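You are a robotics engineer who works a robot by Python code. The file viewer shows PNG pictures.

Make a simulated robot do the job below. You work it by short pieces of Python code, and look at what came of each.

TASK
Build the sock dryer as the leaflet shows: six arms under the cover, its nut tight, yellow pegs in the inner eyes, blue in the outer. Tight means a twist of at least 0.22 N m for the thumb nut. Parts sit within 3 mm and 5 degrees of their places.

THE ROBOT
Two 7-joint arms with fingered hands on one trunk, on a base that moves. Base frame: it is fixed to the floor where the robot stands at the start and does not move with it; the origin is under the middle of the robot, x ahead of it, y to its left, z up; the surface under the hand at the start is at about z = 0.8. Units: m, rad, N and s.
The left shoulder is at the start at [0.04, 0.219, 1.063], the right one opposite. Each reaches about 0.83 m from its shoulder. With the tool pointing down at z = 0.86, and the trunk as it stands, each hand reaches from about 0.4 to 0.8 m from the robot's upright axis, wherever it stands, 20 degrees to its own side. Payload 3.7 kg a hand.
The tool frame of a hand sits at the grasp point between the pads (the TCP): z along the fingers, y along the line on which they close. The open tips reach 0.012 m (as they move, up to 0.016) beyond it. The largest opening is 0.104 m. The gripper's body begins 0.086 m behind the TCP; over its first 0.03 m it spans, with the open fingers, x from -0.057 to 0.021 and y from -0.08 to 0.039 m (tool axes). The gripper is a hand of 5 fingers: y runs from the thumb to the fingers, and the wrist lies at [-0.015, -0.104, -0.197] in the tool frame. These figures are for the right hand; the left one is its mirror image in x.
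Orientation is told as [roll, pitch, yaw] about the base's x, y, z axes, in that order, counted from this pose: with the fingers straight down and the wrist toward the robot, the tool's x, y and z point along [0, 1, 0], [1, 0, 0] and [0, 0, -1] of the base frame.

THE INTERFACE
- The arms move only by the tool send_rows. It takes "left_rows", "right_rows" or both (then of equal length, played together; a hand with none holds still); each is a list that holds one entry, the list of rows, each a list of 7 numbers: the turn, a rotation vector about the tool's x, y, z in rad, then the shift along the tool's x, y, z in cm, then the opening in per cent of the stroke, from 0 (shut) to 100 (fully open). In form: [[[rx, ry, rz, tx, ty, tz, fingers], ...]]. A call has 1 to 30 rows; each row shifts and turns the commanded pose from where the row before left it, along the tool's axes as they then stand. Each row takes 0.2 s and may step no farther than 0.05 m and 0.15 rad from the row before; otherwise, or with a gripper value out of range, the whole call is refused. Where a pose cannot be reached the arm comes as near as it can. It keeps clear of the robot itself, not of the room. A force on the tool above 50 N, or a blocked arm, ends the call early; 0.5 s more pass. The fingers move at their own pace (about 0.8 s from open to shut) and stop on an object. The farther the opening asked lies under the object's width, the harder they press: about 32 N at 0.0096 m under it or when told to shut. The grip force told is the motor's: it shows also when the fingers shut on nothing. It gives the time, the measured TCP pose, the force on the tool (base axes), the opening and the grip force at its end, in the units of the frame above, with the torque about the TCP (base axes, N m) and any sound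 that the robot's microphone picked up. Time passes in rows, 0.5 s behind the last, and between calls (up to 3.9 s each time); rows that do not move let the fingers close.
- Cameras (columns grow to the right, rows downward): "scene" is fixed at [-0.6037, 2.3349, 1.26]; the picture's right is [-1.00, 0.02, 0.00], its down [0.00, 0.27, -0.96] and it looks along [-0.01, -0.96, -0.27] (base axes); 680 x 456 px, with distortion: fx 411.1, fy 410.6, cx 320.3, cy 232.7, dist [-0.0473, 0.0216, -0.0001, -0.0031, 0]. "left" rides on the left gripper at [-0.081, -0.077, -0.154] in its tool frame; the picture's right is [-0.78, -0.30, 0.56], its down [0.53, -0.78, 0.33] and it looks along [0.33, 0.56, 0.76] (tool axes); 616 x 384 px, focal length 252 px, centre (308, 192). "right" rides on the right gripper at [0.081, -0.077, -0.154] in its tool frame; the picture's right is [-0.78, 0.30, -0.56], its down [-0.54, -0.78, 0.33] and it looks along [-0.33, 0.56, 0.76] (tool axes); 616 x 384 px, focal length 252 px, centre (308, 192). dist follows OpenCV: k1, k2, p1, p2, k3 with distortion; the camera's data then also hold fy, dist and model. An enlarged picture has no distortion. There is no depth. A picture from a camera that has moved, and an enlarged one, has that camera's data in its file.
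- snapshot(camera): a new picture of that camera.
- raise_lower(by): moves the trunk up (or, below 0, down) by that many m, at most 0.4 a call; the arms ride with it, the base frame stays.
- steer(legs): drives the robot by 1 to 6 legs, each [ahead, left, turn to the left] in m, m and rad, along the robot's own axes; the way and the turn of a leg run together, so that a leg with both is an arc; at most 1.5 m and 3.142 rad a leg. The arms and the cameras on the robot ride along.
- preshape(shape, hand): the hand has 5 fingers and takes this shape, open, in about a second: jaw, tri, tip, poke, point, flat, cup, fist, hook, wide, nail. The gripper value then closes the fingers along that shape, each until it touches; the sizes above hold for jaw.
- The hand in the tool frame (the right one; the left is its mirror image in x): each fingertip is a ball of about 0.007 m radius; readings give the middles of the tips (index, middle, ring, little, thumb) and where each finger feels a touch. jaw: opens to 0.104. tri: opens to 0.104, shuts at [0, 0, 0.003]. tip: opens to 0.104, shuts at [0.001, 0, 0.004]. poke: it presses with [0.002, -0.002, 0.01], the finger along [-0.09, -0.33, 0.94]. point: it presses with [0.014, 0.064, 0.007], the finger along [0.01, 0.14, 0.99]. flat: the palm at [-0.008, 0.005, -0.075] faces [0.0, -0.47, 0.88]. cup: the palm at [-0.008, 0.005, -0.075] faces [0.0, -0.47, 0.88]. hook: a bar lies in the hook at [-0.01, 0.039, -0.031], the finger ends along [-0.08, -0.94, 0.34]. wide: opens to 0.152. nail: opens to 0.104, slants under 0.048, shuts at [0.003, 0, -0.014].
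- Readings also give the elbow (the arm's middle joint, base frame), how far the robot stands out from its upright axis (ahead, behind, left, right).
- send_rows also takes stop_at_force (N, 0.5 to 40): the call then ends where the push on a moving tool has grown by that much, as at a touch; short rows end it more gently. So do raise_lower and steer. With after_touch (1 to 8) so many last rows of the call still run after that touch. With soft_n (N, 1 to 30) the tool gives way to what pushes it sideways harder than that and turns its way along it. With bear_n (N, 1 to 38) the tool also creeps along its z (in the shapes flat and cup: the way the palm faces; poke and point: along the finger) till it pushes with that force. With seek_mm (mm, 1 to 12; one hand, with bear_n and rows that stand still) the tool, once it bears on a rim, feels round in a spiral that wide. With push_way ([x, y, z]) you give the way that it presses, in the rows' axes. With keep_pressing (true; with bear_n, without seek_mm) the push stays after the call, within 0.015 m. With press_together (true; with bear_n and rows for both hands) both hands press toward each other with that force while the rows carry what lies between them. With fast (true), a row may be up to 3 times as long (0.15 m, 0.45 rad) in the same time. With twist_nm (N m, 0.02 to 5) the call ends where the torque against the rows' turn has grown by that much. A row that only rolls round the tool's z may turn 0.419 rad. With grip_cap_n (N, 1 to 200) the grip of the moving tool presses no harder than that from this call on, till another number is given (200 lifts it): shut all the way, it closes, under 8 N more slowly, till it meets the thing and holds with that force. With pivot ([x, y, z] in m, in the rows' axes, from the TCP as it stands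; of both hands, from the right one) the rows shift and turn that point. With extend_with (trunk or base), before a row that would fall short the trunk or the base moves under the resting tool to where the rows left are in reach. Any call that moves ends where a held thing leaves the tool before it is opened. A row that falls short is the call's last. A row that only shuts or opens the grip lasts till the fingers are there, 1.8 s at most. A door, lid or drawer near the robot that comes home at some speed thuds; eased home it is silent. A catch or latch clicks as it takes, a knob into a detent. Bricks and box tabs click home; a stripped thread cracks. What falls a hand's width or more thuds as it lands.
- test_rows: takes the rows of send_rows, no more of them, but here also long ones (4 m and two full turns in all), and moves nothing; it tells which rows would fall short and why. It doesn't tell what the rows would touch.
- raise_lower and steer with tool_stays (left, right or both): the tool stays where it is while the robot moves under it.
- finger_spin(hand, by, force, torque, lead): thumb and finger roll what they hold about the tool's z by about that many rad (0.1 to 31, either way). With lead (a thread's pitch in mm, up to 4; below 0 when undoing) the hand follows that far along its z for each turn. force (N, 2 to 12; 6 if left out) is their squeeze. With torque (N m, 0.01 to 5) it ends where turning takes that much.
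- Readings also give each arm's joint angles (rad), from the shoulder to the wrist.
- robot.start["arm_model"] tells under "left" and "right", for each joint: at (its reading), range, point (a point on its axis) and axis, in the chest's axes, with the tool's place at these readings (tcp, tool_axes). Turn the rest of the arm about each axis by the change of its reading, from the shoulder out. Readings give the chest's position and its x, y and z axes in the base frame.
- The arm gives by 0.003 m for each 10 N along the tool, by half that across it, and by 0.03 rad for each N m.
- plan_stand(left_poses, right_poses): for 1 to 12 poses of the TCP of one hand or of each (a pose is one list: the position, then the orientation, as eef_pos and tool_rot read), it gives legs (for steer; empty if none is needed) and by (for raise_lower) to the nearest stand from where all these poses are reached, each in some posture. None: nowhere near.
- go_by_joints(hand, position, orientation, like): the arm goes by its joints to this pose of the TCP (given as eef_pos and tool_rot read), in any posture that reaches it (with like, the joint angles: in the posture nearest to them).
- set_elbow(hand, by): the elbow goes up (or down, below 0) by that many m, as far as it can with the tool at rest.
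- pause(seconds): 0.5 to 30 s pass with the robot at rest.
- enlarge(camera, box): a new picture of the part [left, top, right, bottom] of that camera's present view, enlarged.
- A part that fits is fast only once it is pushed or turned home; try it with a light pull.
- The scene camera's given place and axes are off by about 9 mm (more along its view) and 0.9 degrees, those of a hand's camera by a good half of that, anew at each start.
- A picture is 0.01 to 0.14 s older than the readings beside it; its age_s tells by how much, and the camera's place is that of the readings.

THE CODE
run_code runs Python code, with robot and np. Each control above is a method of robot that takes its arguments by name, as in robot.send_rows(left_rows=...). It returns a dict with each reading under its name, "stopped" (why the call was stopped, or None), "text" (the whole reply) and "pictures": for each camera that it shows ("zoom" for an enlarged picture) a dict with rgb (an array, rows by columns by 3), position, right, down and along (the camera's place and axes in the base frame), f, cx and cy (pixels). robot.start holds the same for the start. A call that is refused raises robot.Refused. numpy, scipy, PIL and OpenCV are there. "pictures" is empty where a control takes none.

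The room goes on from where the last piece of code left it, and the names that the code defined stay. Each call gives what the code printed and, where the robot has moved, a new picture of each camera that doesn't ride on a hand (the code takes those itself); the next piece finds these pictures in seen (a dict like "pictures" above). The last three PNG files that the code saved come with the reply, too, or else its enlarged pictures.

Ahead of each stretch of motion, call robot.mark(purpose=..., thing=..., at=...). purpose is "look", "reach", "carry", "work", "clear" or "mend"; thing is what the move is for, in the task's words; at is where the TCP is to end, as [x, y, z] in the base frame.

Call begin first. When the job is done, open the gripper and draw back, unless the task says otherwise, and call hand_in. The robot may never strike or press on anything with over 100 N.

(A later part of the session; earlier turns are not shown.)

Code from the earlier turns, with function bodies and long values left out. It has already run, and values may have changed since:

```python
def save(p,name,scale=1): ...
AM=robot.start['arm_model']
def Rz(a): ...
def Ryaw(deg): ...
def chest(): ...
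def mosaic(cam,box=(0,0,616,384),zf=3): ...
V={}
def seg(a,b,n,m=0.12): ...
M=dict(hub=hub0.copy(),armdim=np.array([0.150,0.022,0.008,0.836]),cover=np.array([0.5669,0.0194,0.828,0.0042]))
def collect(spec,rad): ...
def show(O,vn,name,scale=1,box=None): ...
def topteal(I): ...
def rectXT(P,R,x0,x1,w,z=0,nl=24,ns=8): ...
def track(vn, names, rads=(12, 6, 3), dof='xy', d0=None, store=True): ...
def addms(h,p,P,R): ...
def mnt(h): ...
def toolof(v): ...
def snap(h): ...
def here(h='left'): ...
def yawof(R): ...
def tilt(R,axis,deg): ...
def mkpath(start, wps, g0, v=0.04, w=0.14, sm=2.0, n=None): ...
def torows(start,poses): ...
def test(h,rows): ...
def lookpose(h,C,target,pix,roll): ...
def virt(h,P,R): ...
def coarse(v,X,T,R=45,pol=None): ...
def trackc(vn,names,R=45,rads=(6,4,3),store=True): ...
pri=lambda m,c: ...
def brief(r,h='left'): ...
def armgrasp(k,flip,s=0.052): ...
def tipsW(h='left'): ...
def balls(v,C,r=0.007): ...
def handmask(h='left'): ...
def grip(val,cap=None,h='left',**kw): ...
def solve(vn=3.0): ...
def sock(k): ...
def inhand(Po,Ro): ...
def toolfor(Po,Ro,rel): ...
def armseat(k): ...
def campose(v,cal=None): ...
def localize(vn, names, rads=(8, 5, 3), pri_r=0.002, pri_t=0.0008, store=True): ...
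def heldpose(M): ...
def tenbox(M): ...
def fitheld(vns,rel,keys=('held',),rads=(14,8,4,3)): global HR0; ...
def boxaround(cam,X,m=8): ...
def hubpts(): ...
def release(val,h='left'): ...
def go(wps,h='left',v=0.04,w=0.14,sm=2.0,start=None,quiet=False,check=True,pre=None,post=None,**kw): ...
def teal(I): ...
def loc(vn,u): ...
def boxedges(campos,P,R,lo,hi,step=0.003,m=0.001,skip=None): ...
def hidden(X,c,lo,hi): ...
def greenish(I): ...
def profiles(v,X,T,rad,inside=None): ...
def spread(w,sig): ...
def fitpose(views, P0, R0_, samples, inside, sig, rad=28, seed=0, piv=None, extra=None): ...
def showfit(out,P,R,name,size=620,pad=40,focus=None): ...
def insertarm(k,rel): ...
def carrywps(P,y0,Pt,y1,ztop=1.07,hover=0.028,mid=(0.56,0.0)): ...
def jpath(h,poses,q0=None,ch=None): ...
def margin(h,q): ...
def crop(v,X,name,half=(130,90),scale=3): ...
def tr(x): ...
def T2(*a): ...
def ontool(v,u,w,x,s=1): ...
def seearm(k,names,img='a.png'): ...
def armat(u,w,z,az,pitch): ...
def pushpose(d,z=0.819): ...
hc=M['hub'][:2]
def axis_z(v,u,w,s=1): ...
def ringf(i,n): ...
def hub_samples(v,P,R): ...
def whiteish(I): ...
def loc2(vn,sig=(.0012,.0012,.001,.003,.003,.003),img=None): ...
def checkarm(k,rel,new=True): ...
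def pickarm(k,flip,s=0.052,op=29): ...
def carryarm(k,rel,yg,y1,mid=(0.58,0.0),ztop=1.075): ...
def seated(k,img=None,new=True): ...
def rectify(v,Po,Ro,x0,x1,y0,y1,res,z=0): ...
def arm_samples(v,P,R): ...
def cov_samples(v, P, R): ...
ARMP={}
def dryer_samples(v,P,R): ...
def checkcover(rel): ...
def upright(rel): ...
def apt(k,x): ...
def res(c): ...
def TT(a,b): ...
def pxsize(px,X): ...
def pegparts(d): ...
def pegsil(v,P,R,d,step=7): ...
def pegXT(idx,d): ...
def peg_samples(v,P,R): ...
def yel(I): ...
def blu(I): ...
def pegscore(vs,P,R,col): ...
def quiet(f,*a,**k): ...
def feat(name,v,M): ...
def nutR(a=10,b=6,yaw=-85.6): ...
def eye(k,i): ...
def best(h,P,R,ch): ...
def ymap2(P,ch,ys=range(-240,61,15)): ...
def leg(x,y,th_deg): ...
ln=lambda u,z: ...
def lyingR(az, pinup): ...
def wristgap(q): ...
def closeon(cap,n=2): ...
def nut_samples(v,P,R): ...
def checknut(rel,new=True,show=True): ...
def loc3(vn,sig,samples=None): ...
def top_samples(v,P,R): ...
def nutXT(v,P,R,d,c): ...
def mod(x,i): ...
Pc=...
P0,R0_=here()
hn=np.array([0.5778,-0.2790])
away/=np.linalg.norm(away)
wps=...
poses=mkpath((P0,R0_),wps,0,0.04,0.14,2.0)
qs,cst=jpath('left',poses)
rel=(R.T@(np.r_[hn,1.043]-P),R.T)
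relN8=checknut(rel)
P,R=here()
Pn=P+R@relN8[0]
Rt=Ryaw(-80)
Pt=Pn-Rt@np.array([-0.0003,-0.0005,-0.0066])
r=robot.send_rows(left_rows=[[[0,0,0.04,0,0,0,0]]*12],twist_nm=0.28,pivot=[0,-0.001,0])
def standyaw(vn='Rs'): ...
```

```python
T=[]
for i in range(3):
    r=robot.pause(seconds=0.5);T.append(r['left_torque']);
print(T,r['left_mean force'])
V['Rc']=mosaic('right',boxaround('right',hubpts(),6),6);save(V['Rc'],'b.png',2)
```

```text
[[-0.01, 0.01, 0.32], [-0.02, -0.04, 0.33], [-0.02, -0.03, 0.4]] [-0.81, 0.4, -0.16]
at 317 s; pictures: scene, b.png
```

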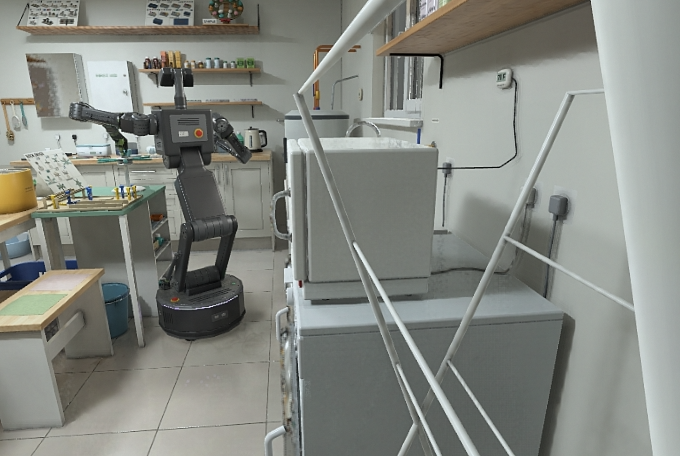

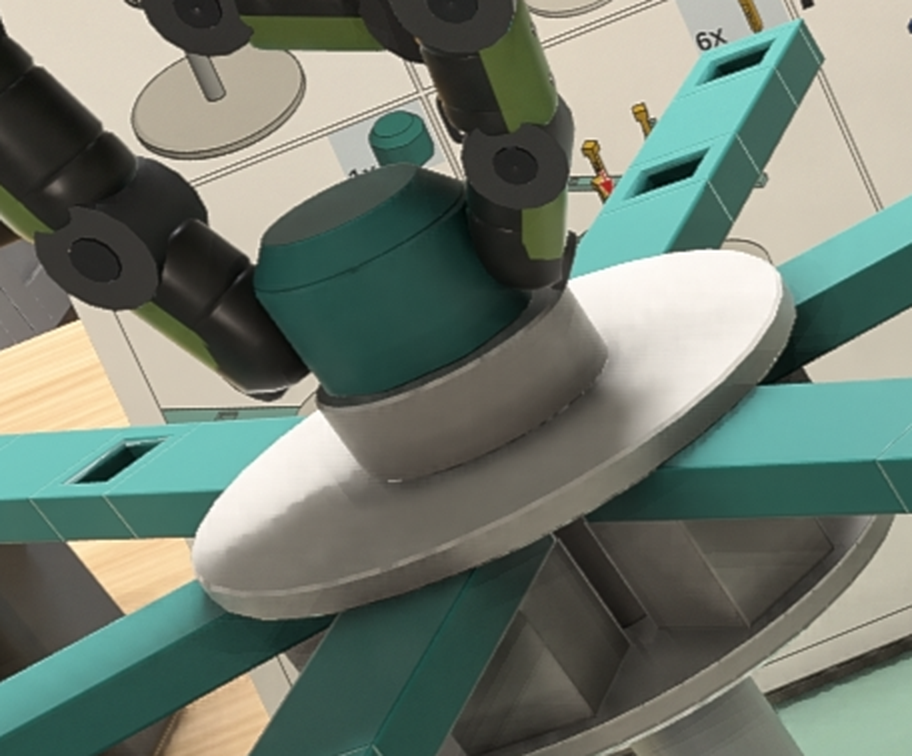

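```python
M['hub']=np.array(M['hub'],float);M['hub'][:2]+=[-0.0007,0.0019];M['hub'][3]+=np.radians(-0.7);hc=M['hub'][:2].copy()
for k in range(-2,4):
    ph=M['hub'][3]+k*np.pi/3
    ARMP[k]=(np.r_[hc+0.023*np.array([np.cos(ph),np.sin(ph)]),1.0026],Rz(ph))
COVP=(np.r_[hc+[0,-0.0005],1.0201],np.eye(3))
ch=chest();print(ch[0])
print({n:M[n] for n in ['Y1','Y2','Y3','Y4','YF','B1','B2','BA','BB','BS']})
print(M['pd'])
def marg(P,y,ch):
    m=best('left',np.array(P,float),Ryaw(y),ch);return -1 if m is None else m
for n in ['Y1','Y2','Y3','Y4','YF','B1','B2','BA','BB','BS']:
    x,y,a=M[n][0],M[n][1],np.degrees(M[n][-1]);s=n+': '
    for m in range(-4,2):
        ya=a%90+90*m
        if -250<ya<70:s+='%5.0f(%.2f,%.2f) '%(ya,marg([x,y,0.875],ya,ch),marg([x,y,0.96],ya,ch))
    print(s)
for i in(0,1):
    for k in range(-2,4):
        p,ph=eye(k,i);s='eye %d %d %s: '%(k,i,p[:2].round(3))
        for m in range(-4,2):
            ya=np.degrees(ph)%90+90*m
            if -250<ya<70:s+='%5.0f%s(%.2f,%.2f) '%(ya,'a' if abs(np.sin(np.radians(ya)-ph))<0.5 else 'x',marg([p[0],p[1],1.015],ya,ch),marg([p[0],p[1],1.10],ya,ch))
        print(s)
```

```text
[0.0962 0.0118 1.218 ]
{'Y1': array([0.4925, 0.0618, 1.1213]), 'Y2': array([ 0.4301,  0.0566, -0.0022]), 'Y3': array([ 0.4168,  0.0086, -0.05  ]), 'Y4': array([ 0.6815, -0.0154,  2.1337]), 'YF': array([0.7237, 0.2654, 1.6738]), 'B1': array([ 0.4949, -0.008 ,  0.8622]), 'B2': array([ 0.4443, -0.0345,  0.3473]), 'BA': array([0.6426, 0.0621, 0.4645]), 'BB': array([0.6736, 0.0237, 0.814 ]), 'BS': array([0.711 , 0.1578, 0.0763])}
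[0.0094 0.0138 0.0028 0.0054 0.0261 0.005  0.0054 0.0662 0.003  0.0737]
Y1:  -206(0.43,0.32)  -116(0.26,0.15)   -26(-1.00,-1.00)    64(0.07,-1.00) 
Y2:  -180(0.24,0.12)   -90(-1.00,-1.00)    -0(-1.00,-1.00) 
Y3:  -183(0.26,0.15)   -93(-1.00,-1.00)    -3(-1.00,-1.00) 
Y4:  -238(0.32,0.27)  -148(0.63,0.53)   -58(0.57,0.47)    32(0.45,0.41) 
YF:  -174(0.32,0.30)   -84(0.49,0.51)     6(0.62,0.52) 
B1:  -221(0.49,0.34)  -131(0.35,0.24)   -41(-1.00,-1.00)    49(0.08,0.02) 
B2:  -160(0.35,0.24)   -70(-1.00,-1.00)    20(0.01,-1.00) 
BA:  -243(0.26,0.22)  -153(0.65,0.54)   -63(0.47,0.36)    27(0.27,0.16) 
BB:  -223(0.37,0.35)  -133(0.69,0.63)   -43(0.45,0.35)    47(0.36,0.43) 
BS:  -176(0.34,0.32)   -86(0.59,0.58)     4(0.45,0.35) 
eye -2 0 [ 0.52  -0.365]:  -214x(-1.00,-1.00)  -124a(0.93,0.82)   -34x(0.66,0.61)    56a(0.18,0.10) 
eye -1 0 [ 0.623 -0.372]:  -244a(-1.00,-1.00)  -154x(-1.00,-1.00)   -64a(0.95,0.91)    26x(0.37,0.34) 
eye 0 0 [ 0.681 -0.286]:  -184a(-1.00,-1.00)   -94x(1.03,0.90)    -4a(0.59,0.52) 
eye 1 0 [ 0.636 -0.193]:  -214x(0.17,0.02)  -124a(0.81,0.69)   -34x(0.48,0.52)    56a(0.27,0.16) 
eye 2 0 [ 0.532 -0.186]:  -244a(0.26,0.17)  -154x(0.70,0.57)   -64a(0.22,0.26)    26x(0.31,0.29) 
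eye 3 0 [ 0.474 -0.272]:  -184a(0.52,0.40)   -94x(0.46,0.50)    -4a(0.42,0.44) 
eye -2 1 [ 0.489 -0.41 ]:  -214x(-1.00,-1.00)  -124a(0.86,0.84)   -34x(0.64,0.62)    56a(-1.00,-1.00) 
eye -1 1 [ 0.647 -0.421]:  -244a(-1.00,-1.00)  -154x(-1.00,-1.00)   -64a(0.89,0.87)    26x(-1.00,-1.00) 
eye 0 1 [ 0.735 -0.29 ]:  -184a(-1.00,-1.00)   -94x(0.95,0.82)    -4a(0.66,0.58) 
eye 1 1 [ 0.666 -0.148]:  -214x(0.15,0.05)  -124a(0.72,0.60)   -34x(0.47,0.51)    56a(0.25,0.18) 
eye 2 1 [ 0.508 -0.137]:  -244a(0.29,0.21)  -154x(0.61,0.56)   -64a(0.04,0.09)    26x(0.18,0.32) 
eye 3 1 [ 0.42  -0.268]:  -184a(0.60,0.46)   -94x(0.34,0.37)    -4a(0.42,0.48)
at 317 s; pictures: none, as the robot has not moved
```

```python
def sideR(azz,dip,sgn=-1):
    # tool z at azimuth azz (deg), dip below horizontal; foot toward tool -x (sgn=-1) or +x
    a=np.radians(azz);d=np.radians(dip);z=np.array([np.cos(a)*np.cos(d),np.sin(a)*np.cos(d),-np.sin(d)])
    x=np.array([np.cos(a)*np.sin(d),np.sin(a)*np.sin(d),np.cos(d)])*(-sgn);return np.c_[x,np.cross(z,x),z]
for i,sg in((0,-1),(1,-1),(1,1)):
  print('eye ring',i,'foot toward',sg)
  for k in range(-2,4):
    p,ph=eye(k,i);s='  k %d: '%k
    for off in(-90,90,180):
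        if i==0 and off==180:continue
        for dip in(10,40):
            R=sideR(np.degrees(ph)+off,dip,sg);m=[best('left',np.r_[p[:2],z],R,ch) for z in(1.01,1.09)]
            s+='off %d dip %d %s  '%(off,dip,[None if a is None else float(a) for a in m])
    print(s)
```

```text
eye ring 0 foot toward -1
  k -2: off -90 dip 10 [None, None]  off -90 dip 40 [None, None]  off 90 dip 10 [0.47, 0.36]  off 90 dip 40 [0.52, 0.49]  
  k -1: off -90 dip 10 [None, None]  off -90 dip 40 [None, None]  off 90 dip 10 [0.44, 0.39]  off 90 dip 40 [0.53, 0.51]  
  k 0: off -90 dip 10 [0.15, 0.27]  off -90 dip 40 [0.41, 0.45]  off 90 dip 10 [None, None]  off 90 dip 40 [0.22, 0.17]  
  k 1: off -90 dip 10 [0.31, 0.19]  off -90 dip 40 [0.37, 0.34]  off 90 dip 10 [None, None]  off 90 dip 40 [None, None]  
  k 2: off -90 dip 10 [0.01, 0.07]  off -90 dip 40 [0.22, 0.18]  off 90 dip 10 [None, None]  off 90 dip 40 [0.08, None]  
  k 3: off -90 dip 10 [None, None]  off -90 dip 40 [0.13, 0.08]  off 90 dip 10 [0.39, 0.54]  off 90 dip 40 [0.65, 0.62]  
eye ring 1 foot toward -1
  k -2: off -90 dip 10 [None, None]  off -90 dip 40 [None, None]  off 90 dip 10 [0.59, 0.48]  off 90 dip 40 [0.63, 0.61]  off 180 dip 10 [None, None]  off 180 dip 40 [0.1, 0.1]  
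  k -1: off -90 dip 10 [None, None]  off -90 dip 40 [None, None]  off 90 dip 10 [0.44, 0.42]  off 90 dip 40 [0.6, 0.6]  off 180 dip 10 [None, None]  off 180 dip 40 [None, None]  
  k 0: off -90 dip 10 [None, None]  off -90 dip 40 [None, None]  off 90 dip 10 [None, None]  off 90 dip 40 [None, None]  off 180 dip 10 [None, None]  off 180 dip 40 [None, None]  
  k 1: off -90 dip 10 [0.36, 0.24]  off -90 dip 40 [0.41, 0.38]  off 90 dip 10 [None, None]  off 90 dip 40 [None, None]  off 180 dip 10 [None, None]  off 180 dip 40 [0.02, None]  
  k 2: off -90 dip 10 [None, 0.08]  off -90 dip 40 [0.03, None]  off 90 dip 10 [None, None]  off 90 dip 40 [0.09, 0.0]  off 180 dip 10 [0.19, 0.05]  off 180 dip 40 [0.15, 0.12]  
  k 3: off -90 dip 10 [None, None]  off -90 dip 40 [0.11, 0.07]  off 90 dip 10 [0.46, 0.37]  off 90 dip 40 [0.48, 0.45]  off 180 dip 10 [None, None]  off 180 dip 40 [0.19, 0.15]  
eye ring 1 foot toward 1
  k -2: off -90 dip 10 [None, None]  off -90 dip 40 [None, None]  off 90 dip 10 [0.1, 0.08]  off 90 dip 40 [0.18, 0.15]  off 180 dip 10 [None, None]  off 180 dip 40 [None, None]  
  k -1: off -90 dip 10 [None, None]  off -90 dip 40 [0.57, 0.66]  off 90 dip 10 [None, None]  off 90 dip 40 [None, None]  off 180 dip 10 [None, None]  off 180 dip 40 [None, None]  
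  k 0: off -90 dip 10 [0.89, 0.76]  off -90 dip 40 [0.82, 0.77]  off 90 dip 10 [None, None]  off 90 dip 40 [None, None]  off 180 dip 10 [None, None]  off 180 dip 40 [None, None]  
  k 1: off -90 dip 10 [0.12, 0.05]  off -90 dip 40 [0.2, 0.2]  off 90 dip 10 [None, None]  off 90 dip 40 [None, None]  off 180 dip 10 [0.84, 0.73]  off 180 dip 40 [0.64, 0.6]  
  k 2: off -90 dip 10 [None, None]  off -90 dip 40 [0.13, 0.12]  off 90 dip 10 [0.68, 0.54]  off 90 dip 40 [0.42, 0.37]  off 180 dip 10 [None, None]  off 180 dip 40 [None, None]  
  k 3: off -90 dip 10 [None, None]  off -90 dip 40 [None, None]  off 90 dip 10 [None, None]  off 90 dip 40 [0.04, None]  off 180 dip 10 [None, None]  off 180 dip 40 [0.1, 0.09]
at 317 s; pictures: none, as the robot has not moved
```

```python
ZH=0.8771
def pegcol(n):return yel if n[0]=='Y' else blu
def pegbox(P,R):return P+np.array([[x,y,z] for x in(-.012,.012) for y in(-.012,.012) for z in(0.002,-0.076)])@R.T
def seepeg(n,z=ZH,img='a.png',sig=(.003,.003,.0005,.006,.006,.08)):
    P=np.r_[M[n][:2],z];R=Rz(M[n][2])
    V['Lp']=mosaic('left',boxaround('left',pegbox(P,R),22),5)
    P,R,out=fitpose([V['Lp']],P,R,peg_samples,pegcol(n),sig,rad=40)
    showfit(out,P,R,img,700,70);M[n]=np.r_[P[:2],np.arctan2(R[1,0],R[0,0])];print(n,P.round(4),'yaw',np.degrees(M[n][2]).round(1));return P,R
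def yawwps(wps):
    # split long turns so that they keep their sense; wps: (P,yaw,grip[,speed])
    out=[];P,R=here();y=CY[0]
    for w in wps:
        n=max(1,int(np.ceil(abs(w[1]-y)/80)));P1=np.array(w[0],float)
        for j in range(1,n+1):out.append((P+(P1-P)*j/n,Ryaw(y+(w[1]-y)*j/n),w[2] if j==n else None)+tuple(w[3:]))
        P,y=P1,w[1]
    return out
CY=[-92.8]
P0,R0_=here()
x,y,_=M['Y4']
wps=[(P0+[0,0,0.03],Ryaw(-96),42,0.02),(np.r_[0.62,-0.14,1.07],Ryaw(-120),32),(np.r_[x-0.005,y-0.02,1.0],Ryaw(-142),30),(np.r_[x,y,ZH+0.03],Ryaw(-148),30,0.03)]
poses=mkpath((P0,R0_),wps,42);qs,cst=jpath('left',poses);print(len(poses),cst);print(qs[::3].round(2))
robot.mark(purpose='clear',thing='thumb nut',at=[float(a) for a in P0+[0,0,0.03]])
r=grip(42)
robot.mark(purpose='reach',thing='yellow peg',at=[float(x),float(y),ZH-0.002])
r=go(wps)
Pp,Rp=seepeg('Y4')
```

```text
14 1.9999651880971447
[[ 1.96  0.93 -2.04  1.74  1.75 -0.74  0.03]
 [ 1.93  1.1  -1.89  1.74  1.97 -0.94 -0.4 ]
 [ 1.9   1.32 -1.86  1.66  2.2  -1.23 -1.04]
 [ 1.71  1.38 -1.84  1.44  2.27 -1.43 -1.6 ]
 [ 1.57  1.33 -1.93  1.33  2.32 -1.35 -1.87]]
t 318.0 stopped None | left [0.5793, -0.2803, 1.0361] [ -0.1   0.1 -93. ] F [0.5, -0.2, 0.1] T [0.01, 0.03, 0.01] w 0.0445 gf 0.0
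   tips [[-0.0001, 0.029, 0.0037], [0.0075, -0.004, -0.0479], [0.0253, -0.0076, -0.0562], [0.0374, -0.0081, -0.0633], [-0.0001, -0.0301, 0.0031]]
t 321.9 stopped None | left [0.6796, -0.014, 0.9067] [   0.2    0.1 -147.9] F [-0.2, 0.4, 0.5] T [0.0, -0.01, -0.03] w 0.0318 gf 0.0
   rows 14 err mm [-0.5 -0.1 -0.9] deg [-0.09 -0.27  0.17] q [ 1.58  1.33 -1.97  1.34  2.33 -1.33 -1.89]
   fit d mm [-1.2 -0.8 -0.5] deg [-0.  -0.3 -0.9] [(66, 78, 0.28)]
Y4 [ 0.6828 -0.016   0.8766] yaw 121.4
at 322 s; pictures: scene, a.png
```

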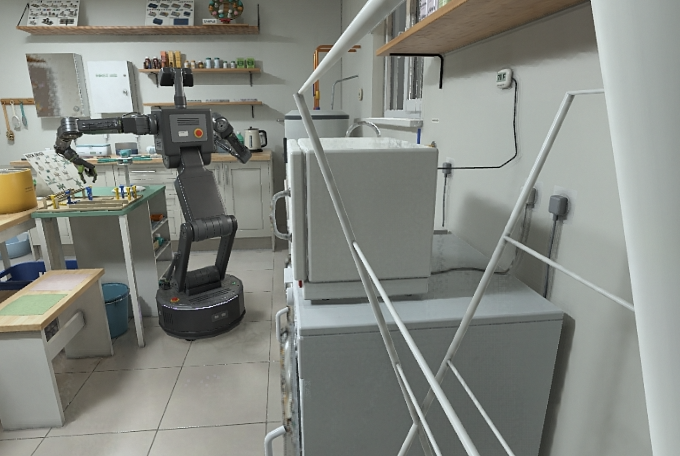

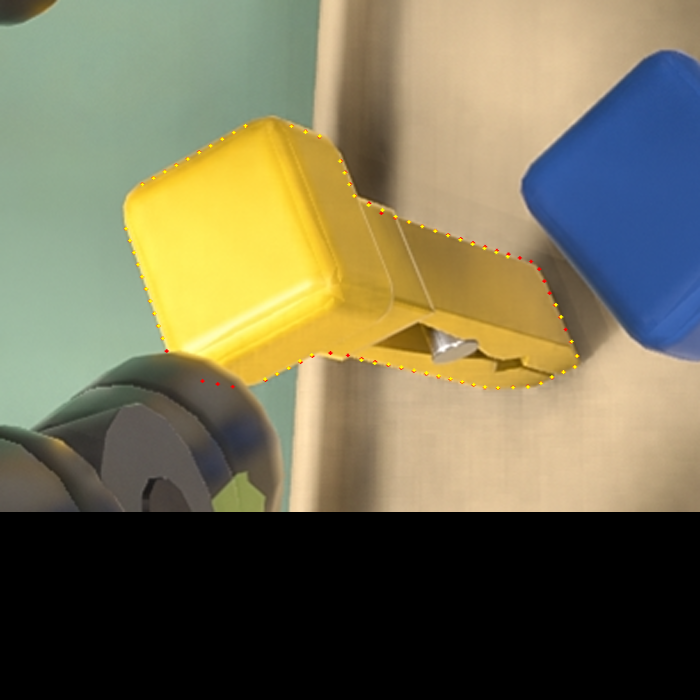

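```python
def nearyaw(a,ref,step=90):return a+step*np.round((ref-a)/step)
def takepeg(Pp,Rp,ref,cap=7,dz=0.002):
    y=nearyaw(np.degrees(np.arctan2(Rp[1,0],Rp[0,0])),ref);Rt=Ryaw(y);Pt=Pp-Rt@np.array([-0.0003,-0.0006,-dz])
    r=go([(Pt,Rt,27)],v=0.012,sm=1.5)
    r=closeon(cap,1)
    P,R=here();rel=(np.array([-0.0003,-0.0006,-dz]),R.T@Rz(np.radians(yawof(R)+nearyaw(np.degrees(np.arctan2(Rp[1,0],Rp[0,0]))-y,0))))
    V['Lp']=mosaic('left',boxaround('left',pegbox(P+R@rel[0],R@rel[1]),22),5)
    return rel
relP=takepeg(Pp,Rp,-148)
def fitheldpeg(rel,col,vs=('Lp',),sig=(.0012,.0012,.0012,.03,.03,.02),img='a.png'):
    P,R=here();Po,Ro,out=fitpose([V[v] for v in vs],P+R@rel[0],R@rel[1],peg_samples,col,sig,rad=30,piv=[0,0,-0.006])
    if img:showfit(out,Po,Ro,img,700,70)
    rel=R.T@(Po-P),R.T@Ro;print('rel',(rel[0]*1000).round(1),'peg axis in tool deg',np.degrees(-rel[1][:2,2]).round(1));return rel
relP=fitheldpeg(relP,yel)
```

```text
t 323.3 stopped None | left [0.6805, -0.016, 0.8769] [   0.1    0.1 -148.4] F [-0.5, 1.2, 0.1] T [-0.02, -0.01, -0.02] w 0.0284 gf 0.0
   rows 5 err mm [-0.8  0.7  1.3] deg [-0.06 -0.02  0.28] q [ 1.52  1.28 -2.01  1.28  2.38 -1.27 -1.97]
t 324.4 stopped None | left [0.6805, -0.0158, 0.877] [   0.1    0.2 -148.4] F [-0.3, 0.4, -0.2] T [-0.01, -0.02, -0.01] w 0.0175 gf 7.4
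   tips [-0.0013, 0.0134, 0.0038] [0.0003, -0.0156, 0.0035]
   fit d mm [ 0.5  0.4 -1.1] deg [ 1.3 -0.3 -0.6] [(67, 91, 0.32)]
rel [-0.1 -0.2 -0.9] peg axis in tool deg [1.2 0.3]
at 324 s; pictures: scene, a.png
```

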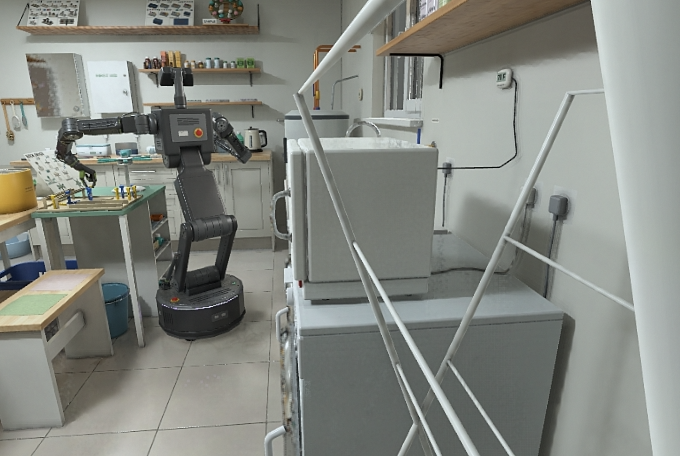

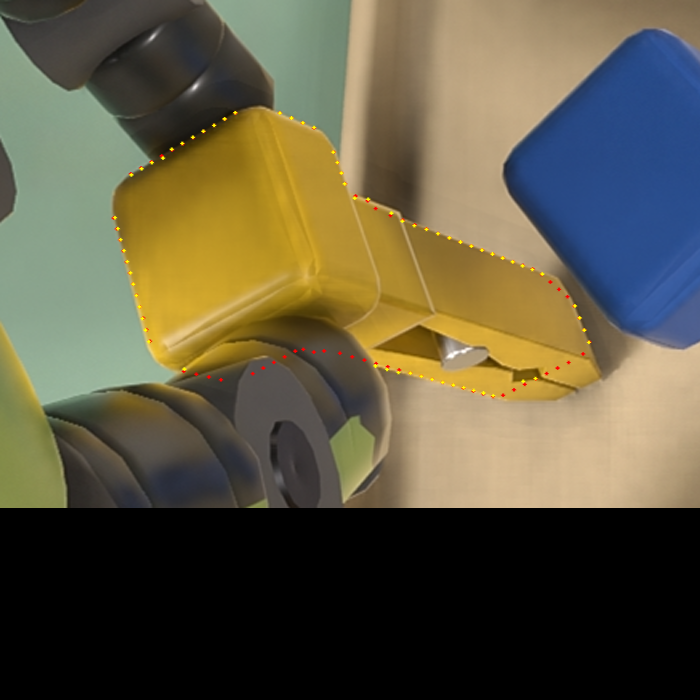

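```python
PL=0.0737;ZA=1.0026;ZS=ZA+0.0138
def carrypeg(k,i,ref,mid=None,lift=0.09,gap=0.012,dry=False):
    p,ph=eye(k,i);P0,R0_=here();y0=nearyaw(yawof(R0_),CY[0],360);y1=nearyaw(np.degrees(ph),ref)
    Pe=np.r_[p[:2],ZA+PL+gap-0.002];d=Pe[:2]-P0[:2];zc=1.115
    # straight up past the other heads, then a rising arc that is at full height before the dryer
    ts=np.linspace(0,1,60);rr=np.linalg.norm(P0[:2]+ts[:,None]*d-hc,axis=1);t1=ts[np.argmax(rr<0.205)]
    near=rr.min()<0.04 and np.argmin(rr)<58;zc=1.135 if near else 1.108
    wps=[(P0+[0,0,0.012],R0_,0,0.012),(P0+[0,0,lift],Ryaw(y0),0,0.035),(np.r_[P0[:2]+t1*d*0.9,zc-0.005],Ryaw(y0+(y1-y0)*0.45),0),(np.r_[P0[:2]+max(0.9,t1)*d,zc],Ryaw(y0+(y1-y0)*0.92),0),(Pe,Ryaw(y1),0,0.02)]
    poses=mkpath((P0,R0_),wps,0);qs,cst=jpath('left',poses)
    X=np.array([q[0] for q in poses]);rr=np.linalg.norm(X[:,:2]-hc,axis=1)
    print('rows',len(poses),'cost',cst,'min foot z over dryer',(X[rr<0.195,2]-PL)[:-3].min().round(3) if (rr<0.195).sum()>3 else None)
    if dry:return wps
    robot.mark(purpose='carry',thing=('yellow' if i==0 else 'blue')+' peg',at=[float(p[0]),float(p[1]),float(ZS-0.002)])
    r=go(wps);CY[0]=y1;return r
CY[0]=-148
r=carrypeg(0,0,-94)
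PEGS={}
def dry2_samples(v,P,R):
    X,T=dryer_samples(v,P,R);x,t=cov_samples(v,*COVP);k=np.linalg.norm(x[:,:2],axis=1)>0.03
    k0=~((np.linalg.norm(X[:,:2],axis=1)<0.02))
    return np.r_[X[k0],COVP[0]+x[k]@COVP[1].T-M['hub'][:3]],np.r_[T[k0],t[k]@COVP[1].T]
def eyepts(k,i,s=0.0062,z=0):
    p,ph=eye(k,i);return p+np.array([[s,s,z],[-s,s,z],[-s,-s,z],[s,-s,z]])@Rz(ph).T
def checkpeg(rel,k,i,col,new=True,sig=(.0015,.0015,.0015,.04,.04,.02)):
    P,R=here();Po=P+R@rel[0];Ro=R@rel[1];p,ph=eye(k,i)
    X=np.r_[pegbox(Po,Ro),p+np.array([[x,y,0] for x in(-0.06,0.06) for y in(-.015,.015)])@Rz(ph).T]
    if new:V['Lc']=mosaic('left',boxaround('left',X,60),4);V['Rc']=mosaic('right',boxaround('right',np.r_[X,hubpts()],14),6)
    for vn,sg in(('Lc',(.0015,.0015,.001,.003,.003,.003)),('Rc',(.001,.001,.001,.002,.002,.002))):loc3(vn,sg,dry2_samples)
    # the tool in the frame of the located left view
    v=V['Lc'];c1,R1=campose(v);f=v.pop('fix');c0,R0c=campose(v);v['fix']=f;Q=R1@R0c.T;Pl=c1+Q@(P-c0);Rl=Q@R
    Po,Ro,out=fitpose([V['Lc'],V['Rc']],Pl+Rl@rel[0],Rl@rel[1],peg_samples,col,sig,rad=34,piv=[0,0,-0.006])
    foot=Po+Ro@[0,0,-PL];E=Rz(ph)
    print('foot-eye mm (along,across,up)',(E.T@(foot-p)*1000).round(1),'head',(E.T@(Po-p)*1000).round(1),'yaw err',((np.degrees(np.arctan2(Ro[1,0],Ro[0,0])-ph)+90)%180-90).round(1),'rel mm',(Rl.T@(Po-Pl)*1000).round(1))
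    ex=np.concatenate([seg(a,b,5)[0] for a,b in zip(eyepts(k,i),np.roll(eyepts(k,i),1,0))])
    out=[(v,np.r_[Xl,(ex-Po)@Ro],m,o) for v,Xl,m,o in out]
    showfit(out,Po,Ro,'a.png',700,40)
    return (R.T@(Po-P),R.T@Ro),(Rl.T@(Po-Pl),Rl.T@Ro)
relW,relP=checkpeg((np.array([-0.0001,-0.0002,-0.0008]),Ryaw(-148.4).T@Rz(M['Y4'][2])),0,0,yel)
```

```text
rows 16 cost 1.4112393271104005 min foot z over dryer 1.031
t 328.3 stopped None | left [0.6791, -0.2876, 1.0873] [ -0.2   0.3 -94.3] F [1.3, -0.5, -0.3] T [-0.01, 0.0, -0.03] w 0.0147 gf 7.1
   rows 16 err mm [-1.3  1.1 -1.1] deg [ 0.34  0.02 -0.08] q [ 1.93  0.87 -1.95  1.3   2.08 -0.94 -0.44]
   fit d mm [2.1 1.6 0.2] deg [0.2 0.  0.2] [(174, 641, 0.43)]
   fit d mm [-1.6 -0.3  1.2] deg [0.1 0.2 0.1] [(346, 767, 0.59)]
   fit d mm [ 0.1 -0.   0.5] deg [-1.3 -0.1  1. ] [(52, 73, 0.51), (56, 72, 0.47)]
foot-eye mm (along,across,up) [-3.8  1.2 10.1] head [-3.6 -0.7 83.8] yaw err 0.5 rel mm [-0.2 -0.1 -1.3]
at 328 s; pictures: scene, a.png
```

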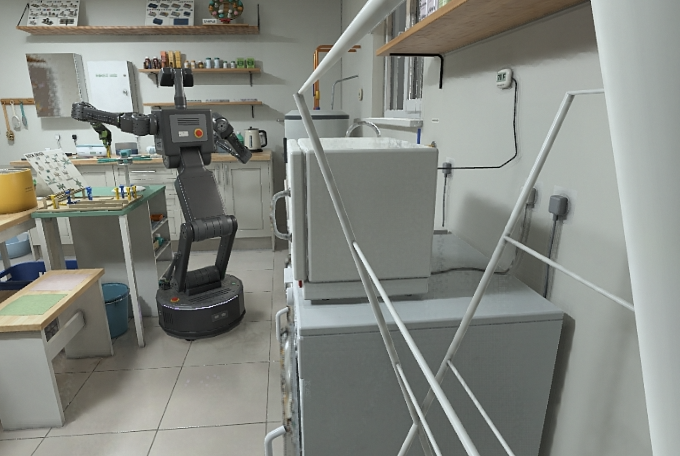

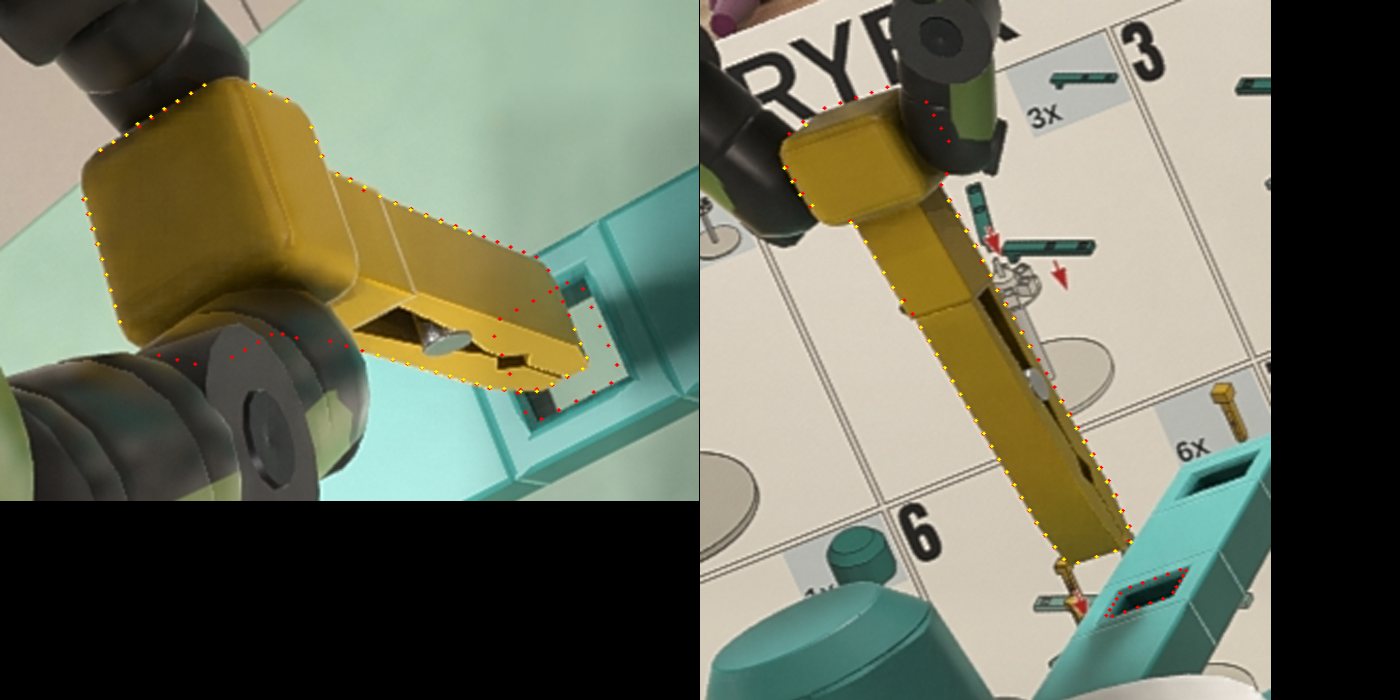

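```python
def insertpeg(relW,k,i,f=2.5,dz=0.0003):
    p,ph=eye(k,i);P,R=here();Ro=R@relW[1];a=np.radians(nearyaw(np.degrees(ph),np.degrees(np.arctan2(Ro[1,0],Ro[0,0])),180));Rt=Rz(a)
    A=toolfor(np.r_[p[:2],ZA+PL+0.004],Rt,relW);B=toolfor(np.r_[p[:2],ZS+0.008],Rt,relW);C=toolfor(np.r_[p[:2],ZS+dz],Rt,relW)
    r=go([(A[0],A[1],0,0.004),(B[0],B[1],0,0.01),(C[0],C[1],0,0.003)],sm=1.0,stop_at_force=f);return r
r=insertpeg(relW,0,0)
relW,relP=checkpeg(relP,0,0,yel)
```

```text
t 331.8 stopped None | left [0.6815, -0.2855, 1.0164] [  0.1  -1.3 -94.7] F [0.3, 0.5, 0.5] T [0.03, -0.02, 0.01] w 0.0141 gf 6.6
   rows 11 err mm [-0.1 -2.1  0.5] deg [-0.02  0.08 -0.19] q [ 1.79  0.89 -1.95  1.32  2.07 -0.79 -0.51]
   fit d mm [ 1.5 -0.3  1.1] deg [0.2 0.  0.2] [(120, 652, 0.45)]
   fit d mm [-1.5 -0.3  1.2] deg [0.1 0.2 0.1] [(355, 768, 0.68)]
   fit d mm [ 1.  -0.8  1.1] deg [1.2 0.1 0.3] [(41, 74, 0.19), (7, 63, 0.41)]
foot-eye mm (along,across,up) [ -0.5  -1.1 -58.9] head [-0.5  0.5 14.8] yaw err 0.0 rel mm [-1.2 -1.  -2.4]
at 332 s; pictures: scene, a.png
```

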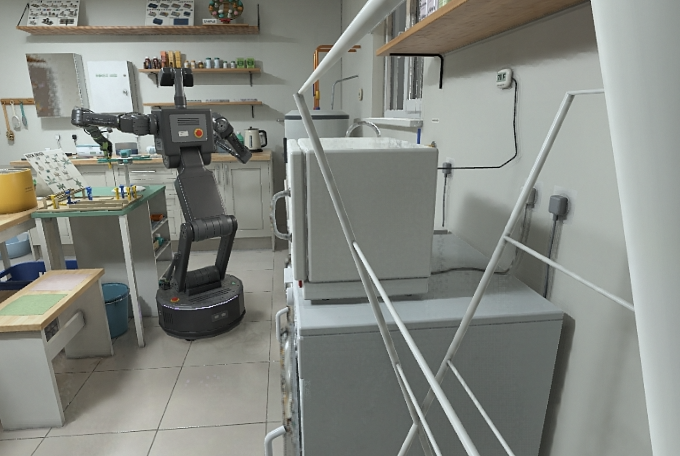

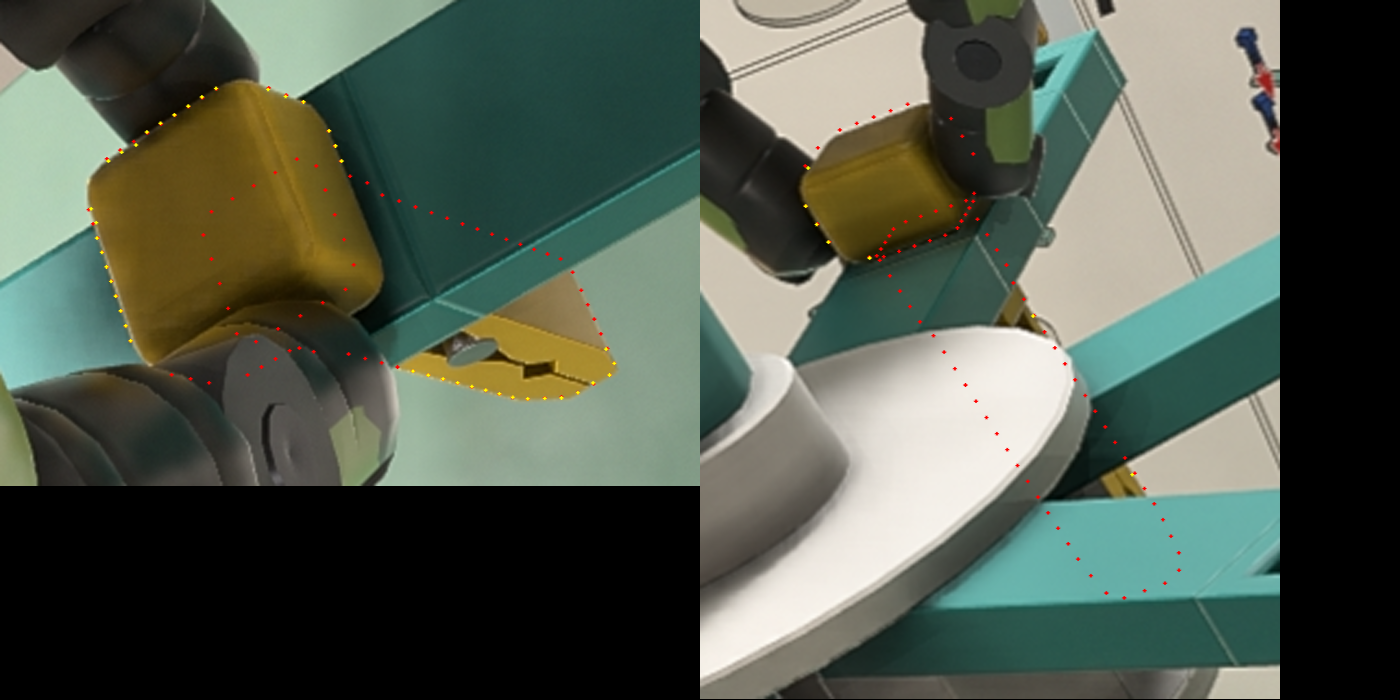

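```python
def topeg(n,ref,z=ZH,hov=0.03,via=None,dry=False,op=30):
    P0,R0_=here();y0=nearyaw(yawof(R0_),CY[0],360);x,y,a=M[n];y1=nearyaw(np.degrees(a),ref);Pe=np.r_[x,y,z+hov];d=Pe[:2]-P0[:2]
    ts=np.linspace(0,1,60);rr=np.linalg.norm(P0[:2]+ts[:,None]*d-hc,axis=1);t1=ts[np.where(rr<0.23)[0][-1]];zc=1.075 if rr.min()<0.07 else 1.055
    wps=[(P0+[0,0,0.026],R0_,op,0.02),(np.r_[P0[:2]+0.12*t1*d,zc],Ryaw(y0+(y1-y0)*0.08),op),(np.r_[P0[:2]+t1*d,1.055],Ryaw(y0+(y1-y0)*(0.15+0.5*t1)),op),(np.r_[P0[:2]+(0.1*t1+0.9)*d,z+hov+0.045],Ryaw(y0+(y1-y0)*0.94),op),(Pe,Ryaw(y1),op,0.025)]
    poses=mkpath((P0,R0_),wps,op);qs,cst=jpath('left',poses);print('rows',len(poses),'cost',cst,None if qs is None else np.minimum(qs-np.array(AM['left']['range'])[:,0],np.array(AM['left']['range'])[:,1]-qs).min().round(2))
    if dry:return wps
    robot.mark(purpose='reach',thing=('yellow' if n[0]=='Y' else 'blue')+' peg',at=[float(x),float(y),float(z-0.003)])
    r=go(wps);CY[0]=y1;return r
def letgo(i,val=29):
    P,R=here();robot.mark(purpose='clear',thing=('yellow' if i==0 else 'blue')+' peg',at=[float(a) for a in P+[0,0,0.026]]);return grip(val)
def seatcheck(k,i,img='b.png',new=True):
    p,ph=eye(k,i);P=np.r_[p[:2],ZS];R=Rz(ph)
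    if new:V['Rc']=mosaic('right',boxaround('right',np.r_[pegbox(P,R),hubpts()],20),6);quiet(loc3,'Rc',(.001,.001,.001,.002,.002,.002),dry2_samples)
    Po,Ro,out=fitpose([V['Rc']],P,R,peg_samples,yel if i==0 else blu,(.0005,.0005,.003,.03,.03,.03),rad=24,piv=[0,0,-0.018])
    if img:showfit(out,Po,Ro,img,600,40)
    print('seat',k,i,'mm',((Po-P)*1000).round(1),'tilt',np.degrees(Ro[:2,2]).round(1))
letgo(0);PEGS[(0,0)]='Y4'
r=topeg('Y1',-206)
seatcheck(0,0)
Pp,Rp=seepeg('Y1')
```

```text
t 333.3 stopped None | left [0.6815, -0.2855, 1.0166] [  0.1  -1.3 -94.7] F [0.4, 0.0, -0.6] T [0.0, -0.01, 0.05] w 0.0285 gf 0.1
   tips [[0.0004, 0.0213, 0.004], [0.0084, -0.0027, -0.049], [0.0251, -0.0074, -0.0569], [0.0361, -0.0074, -0.0613], [-0.0006, -0.023, 0.003]]
rows 19 cost 1.7005554602044646 0.35
t 337.6 stopped None | left [0.4927, 0.0624, 0.9062] [  0.3   0.1 154.4] F [-0.1, 1.0, -0.3] T [-0.01, -0.02, 0.02] w 0.0284 gf 0.1
   rows 19 err mm [ 1.3 -0.3 -1.1] deg [-0.19 -0.04  0.17] q [ 1.54  1.5  -1.96  2.13  1.91 -1.52 -2.12]
   fit d mm [-0.1  0.3  0. ] deg [0.2 0.  1.8] [(10, 62, 0.62)]
seat 0 0 mm [-0.   0.2  0. ] tilt [ 0.  -0.2]
   fit d mm [ 0.3 -0.7 -0.6] deg [-0.1 -0.2  0.1] [(67, 77, 0.27)]
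Y1 [0.4933 0.0618 0.8765] yaw 64.4
at 338 s; pictures: scene, b.png, a.png
```

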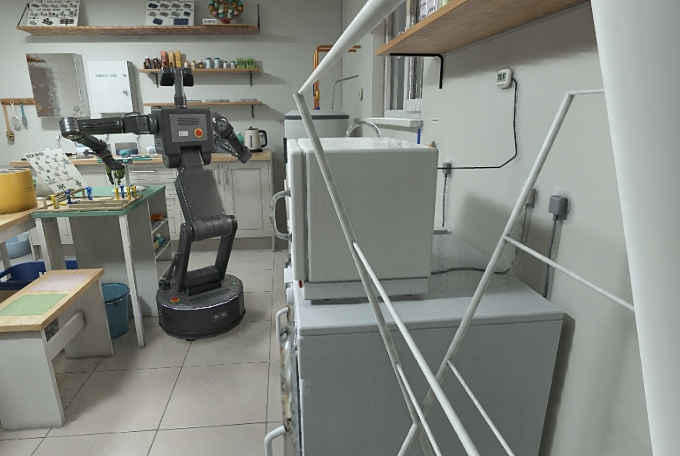

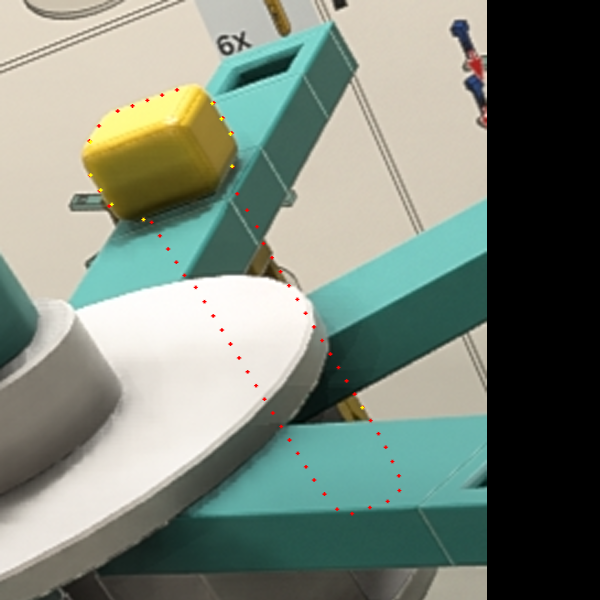

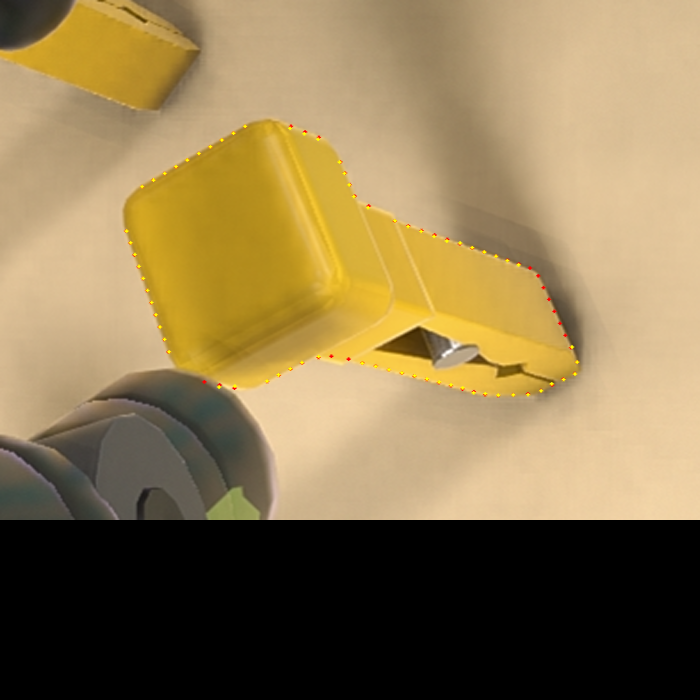

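```python
relP=takepeg(Pp,Rp,-206,dz=0.003)
r=carrypeg(2,0,-154)
relW,relP=checkpeg(relP,2,0,yel)
```

```text
t 339.1 stopped None | left [0.4912, 0.0614, 0.8741] [  0.2  -0.1 154.3] F [-0.1, -0.3, -0.4] T [0.02, 0.01, -0.01] w 0.0272 gf 0.1
   rows 5 err mm [-2.6  0.6  0.7] deg [-0.09  0.24 -0.04] q [ 1.46  1.45 -2.    2.09  1.87 -1.42 -2.15]
t 340.4 stopped None | left [0.4913, 0.0613, 0.8741] [  0.2  -0.1 154.3] F [-0.8, -0.6, -0.7] T [-0.01, 0.0, 0.0] w 0.0134 gf 7.4
   tips [-0.0009, 0.0138, 0.0036] [0.0004, -0.0154, 0.0033]
rows 15 cost 1.1796954002195306 min foot z over dryer 1.032
t 343.9 stopped None | left [0.5305, -0.1868, 1.0855] [   0.    -0.2 -154. ] F [0.7, -0.2, -0.9] T [0.03, 0.0, -0.02] w 0.0134 gf 6.6
   rows 15 err mm [-0.5 -0.6 -0. ] deg [ 0.01  0.13 -0.02] q [ 1.85  1.03 -1.73  1.68  2.31 -1.36 -1.18]
   fit d mm [2.  0.6 1.9] deg [ 0.  -0.4 -0.2] [(258, 707, 0.47)]
   fit d mm [-0.3 -1.6  0.8] deg [0.1 0.1 0.1] [(465, 767, 0.58)]
   fit d mm [ 0.4 -0.9  1.6] deg [-0.8  2.1  0.2] [(47, 77, 0.34), (43, 93, 0.42)]
foot-eye mm (along,across,up) [ 2.5  0.3 13. ] head [ 0.9  2.6 86.6] yaw err -89.7 rel mm [-1.1 -0.  -4.6]
at 344 s; pictures: scene, a.png
```

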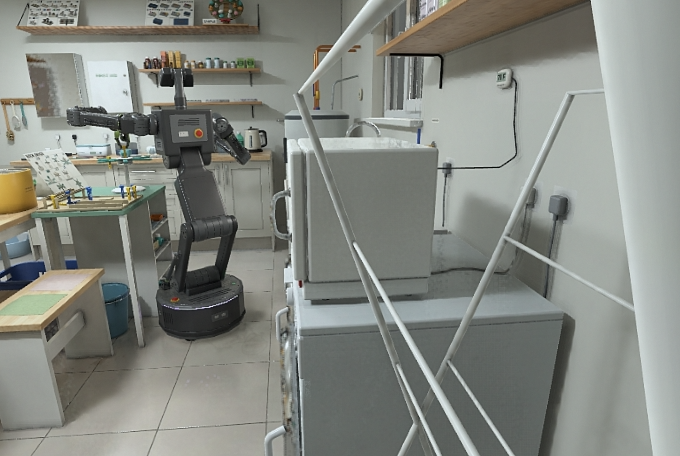

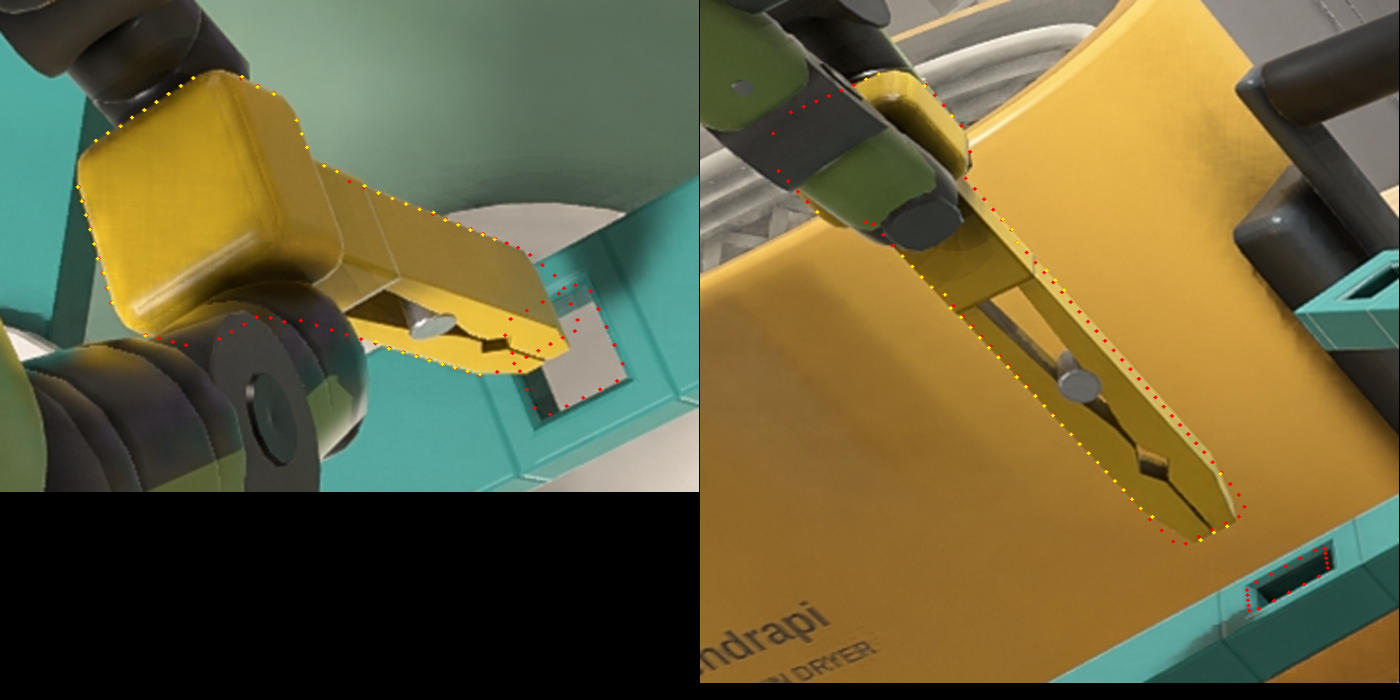

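```python
def takepeg(Pp,Rp,ref,cap=7,dz=0.003):
    y=nearyaw(np.degrees(np.arctan2(Rp[1,0],Rp[0,0])),ref);Rt=Ryaw(y);Pt=Pp-Rt@np.array([-0.0003,-0.0006,-dz])
    r=go([(Pt,Rt,27)],v=0.012,sm=1.5)
    r=closeon(cap,1);CY[0]=y
    return np.array([-0.0003,-0.0006,-dz]),Rt.T@Rz(np.arctan2(Rp[1,0],Rp[0,0]))
relW,relP=checkpeg((np.array([-0.0005,-0.0003,-0.004]),relP[1]@Rz(np.pi/2)),2,0,yel,new=False)
```

```text
fit d mm [2.  0.6 1.9] deg [ 0.  -0.4 -0.2] [(258, 707, 0.47)]
   fit d mm [-0.3 -1.6  0.8] deg [0.1 0.1 0.1] [(465, 767, 0.58)]
   fit d mm [-0.8 -0.2  0.8] deg [-0.4 -0.5 -0.1] [(56, 76, 0.25), (50, 91, 0.37)]
foot-eye mm (along,across,up) [ 2.1  0.6 13.2] head [ 1.1  2.4 86.8] yaw err 0.3 rel mm [-1.3 -0.1 -4.8]
at 344 s; pictures: a.png
```

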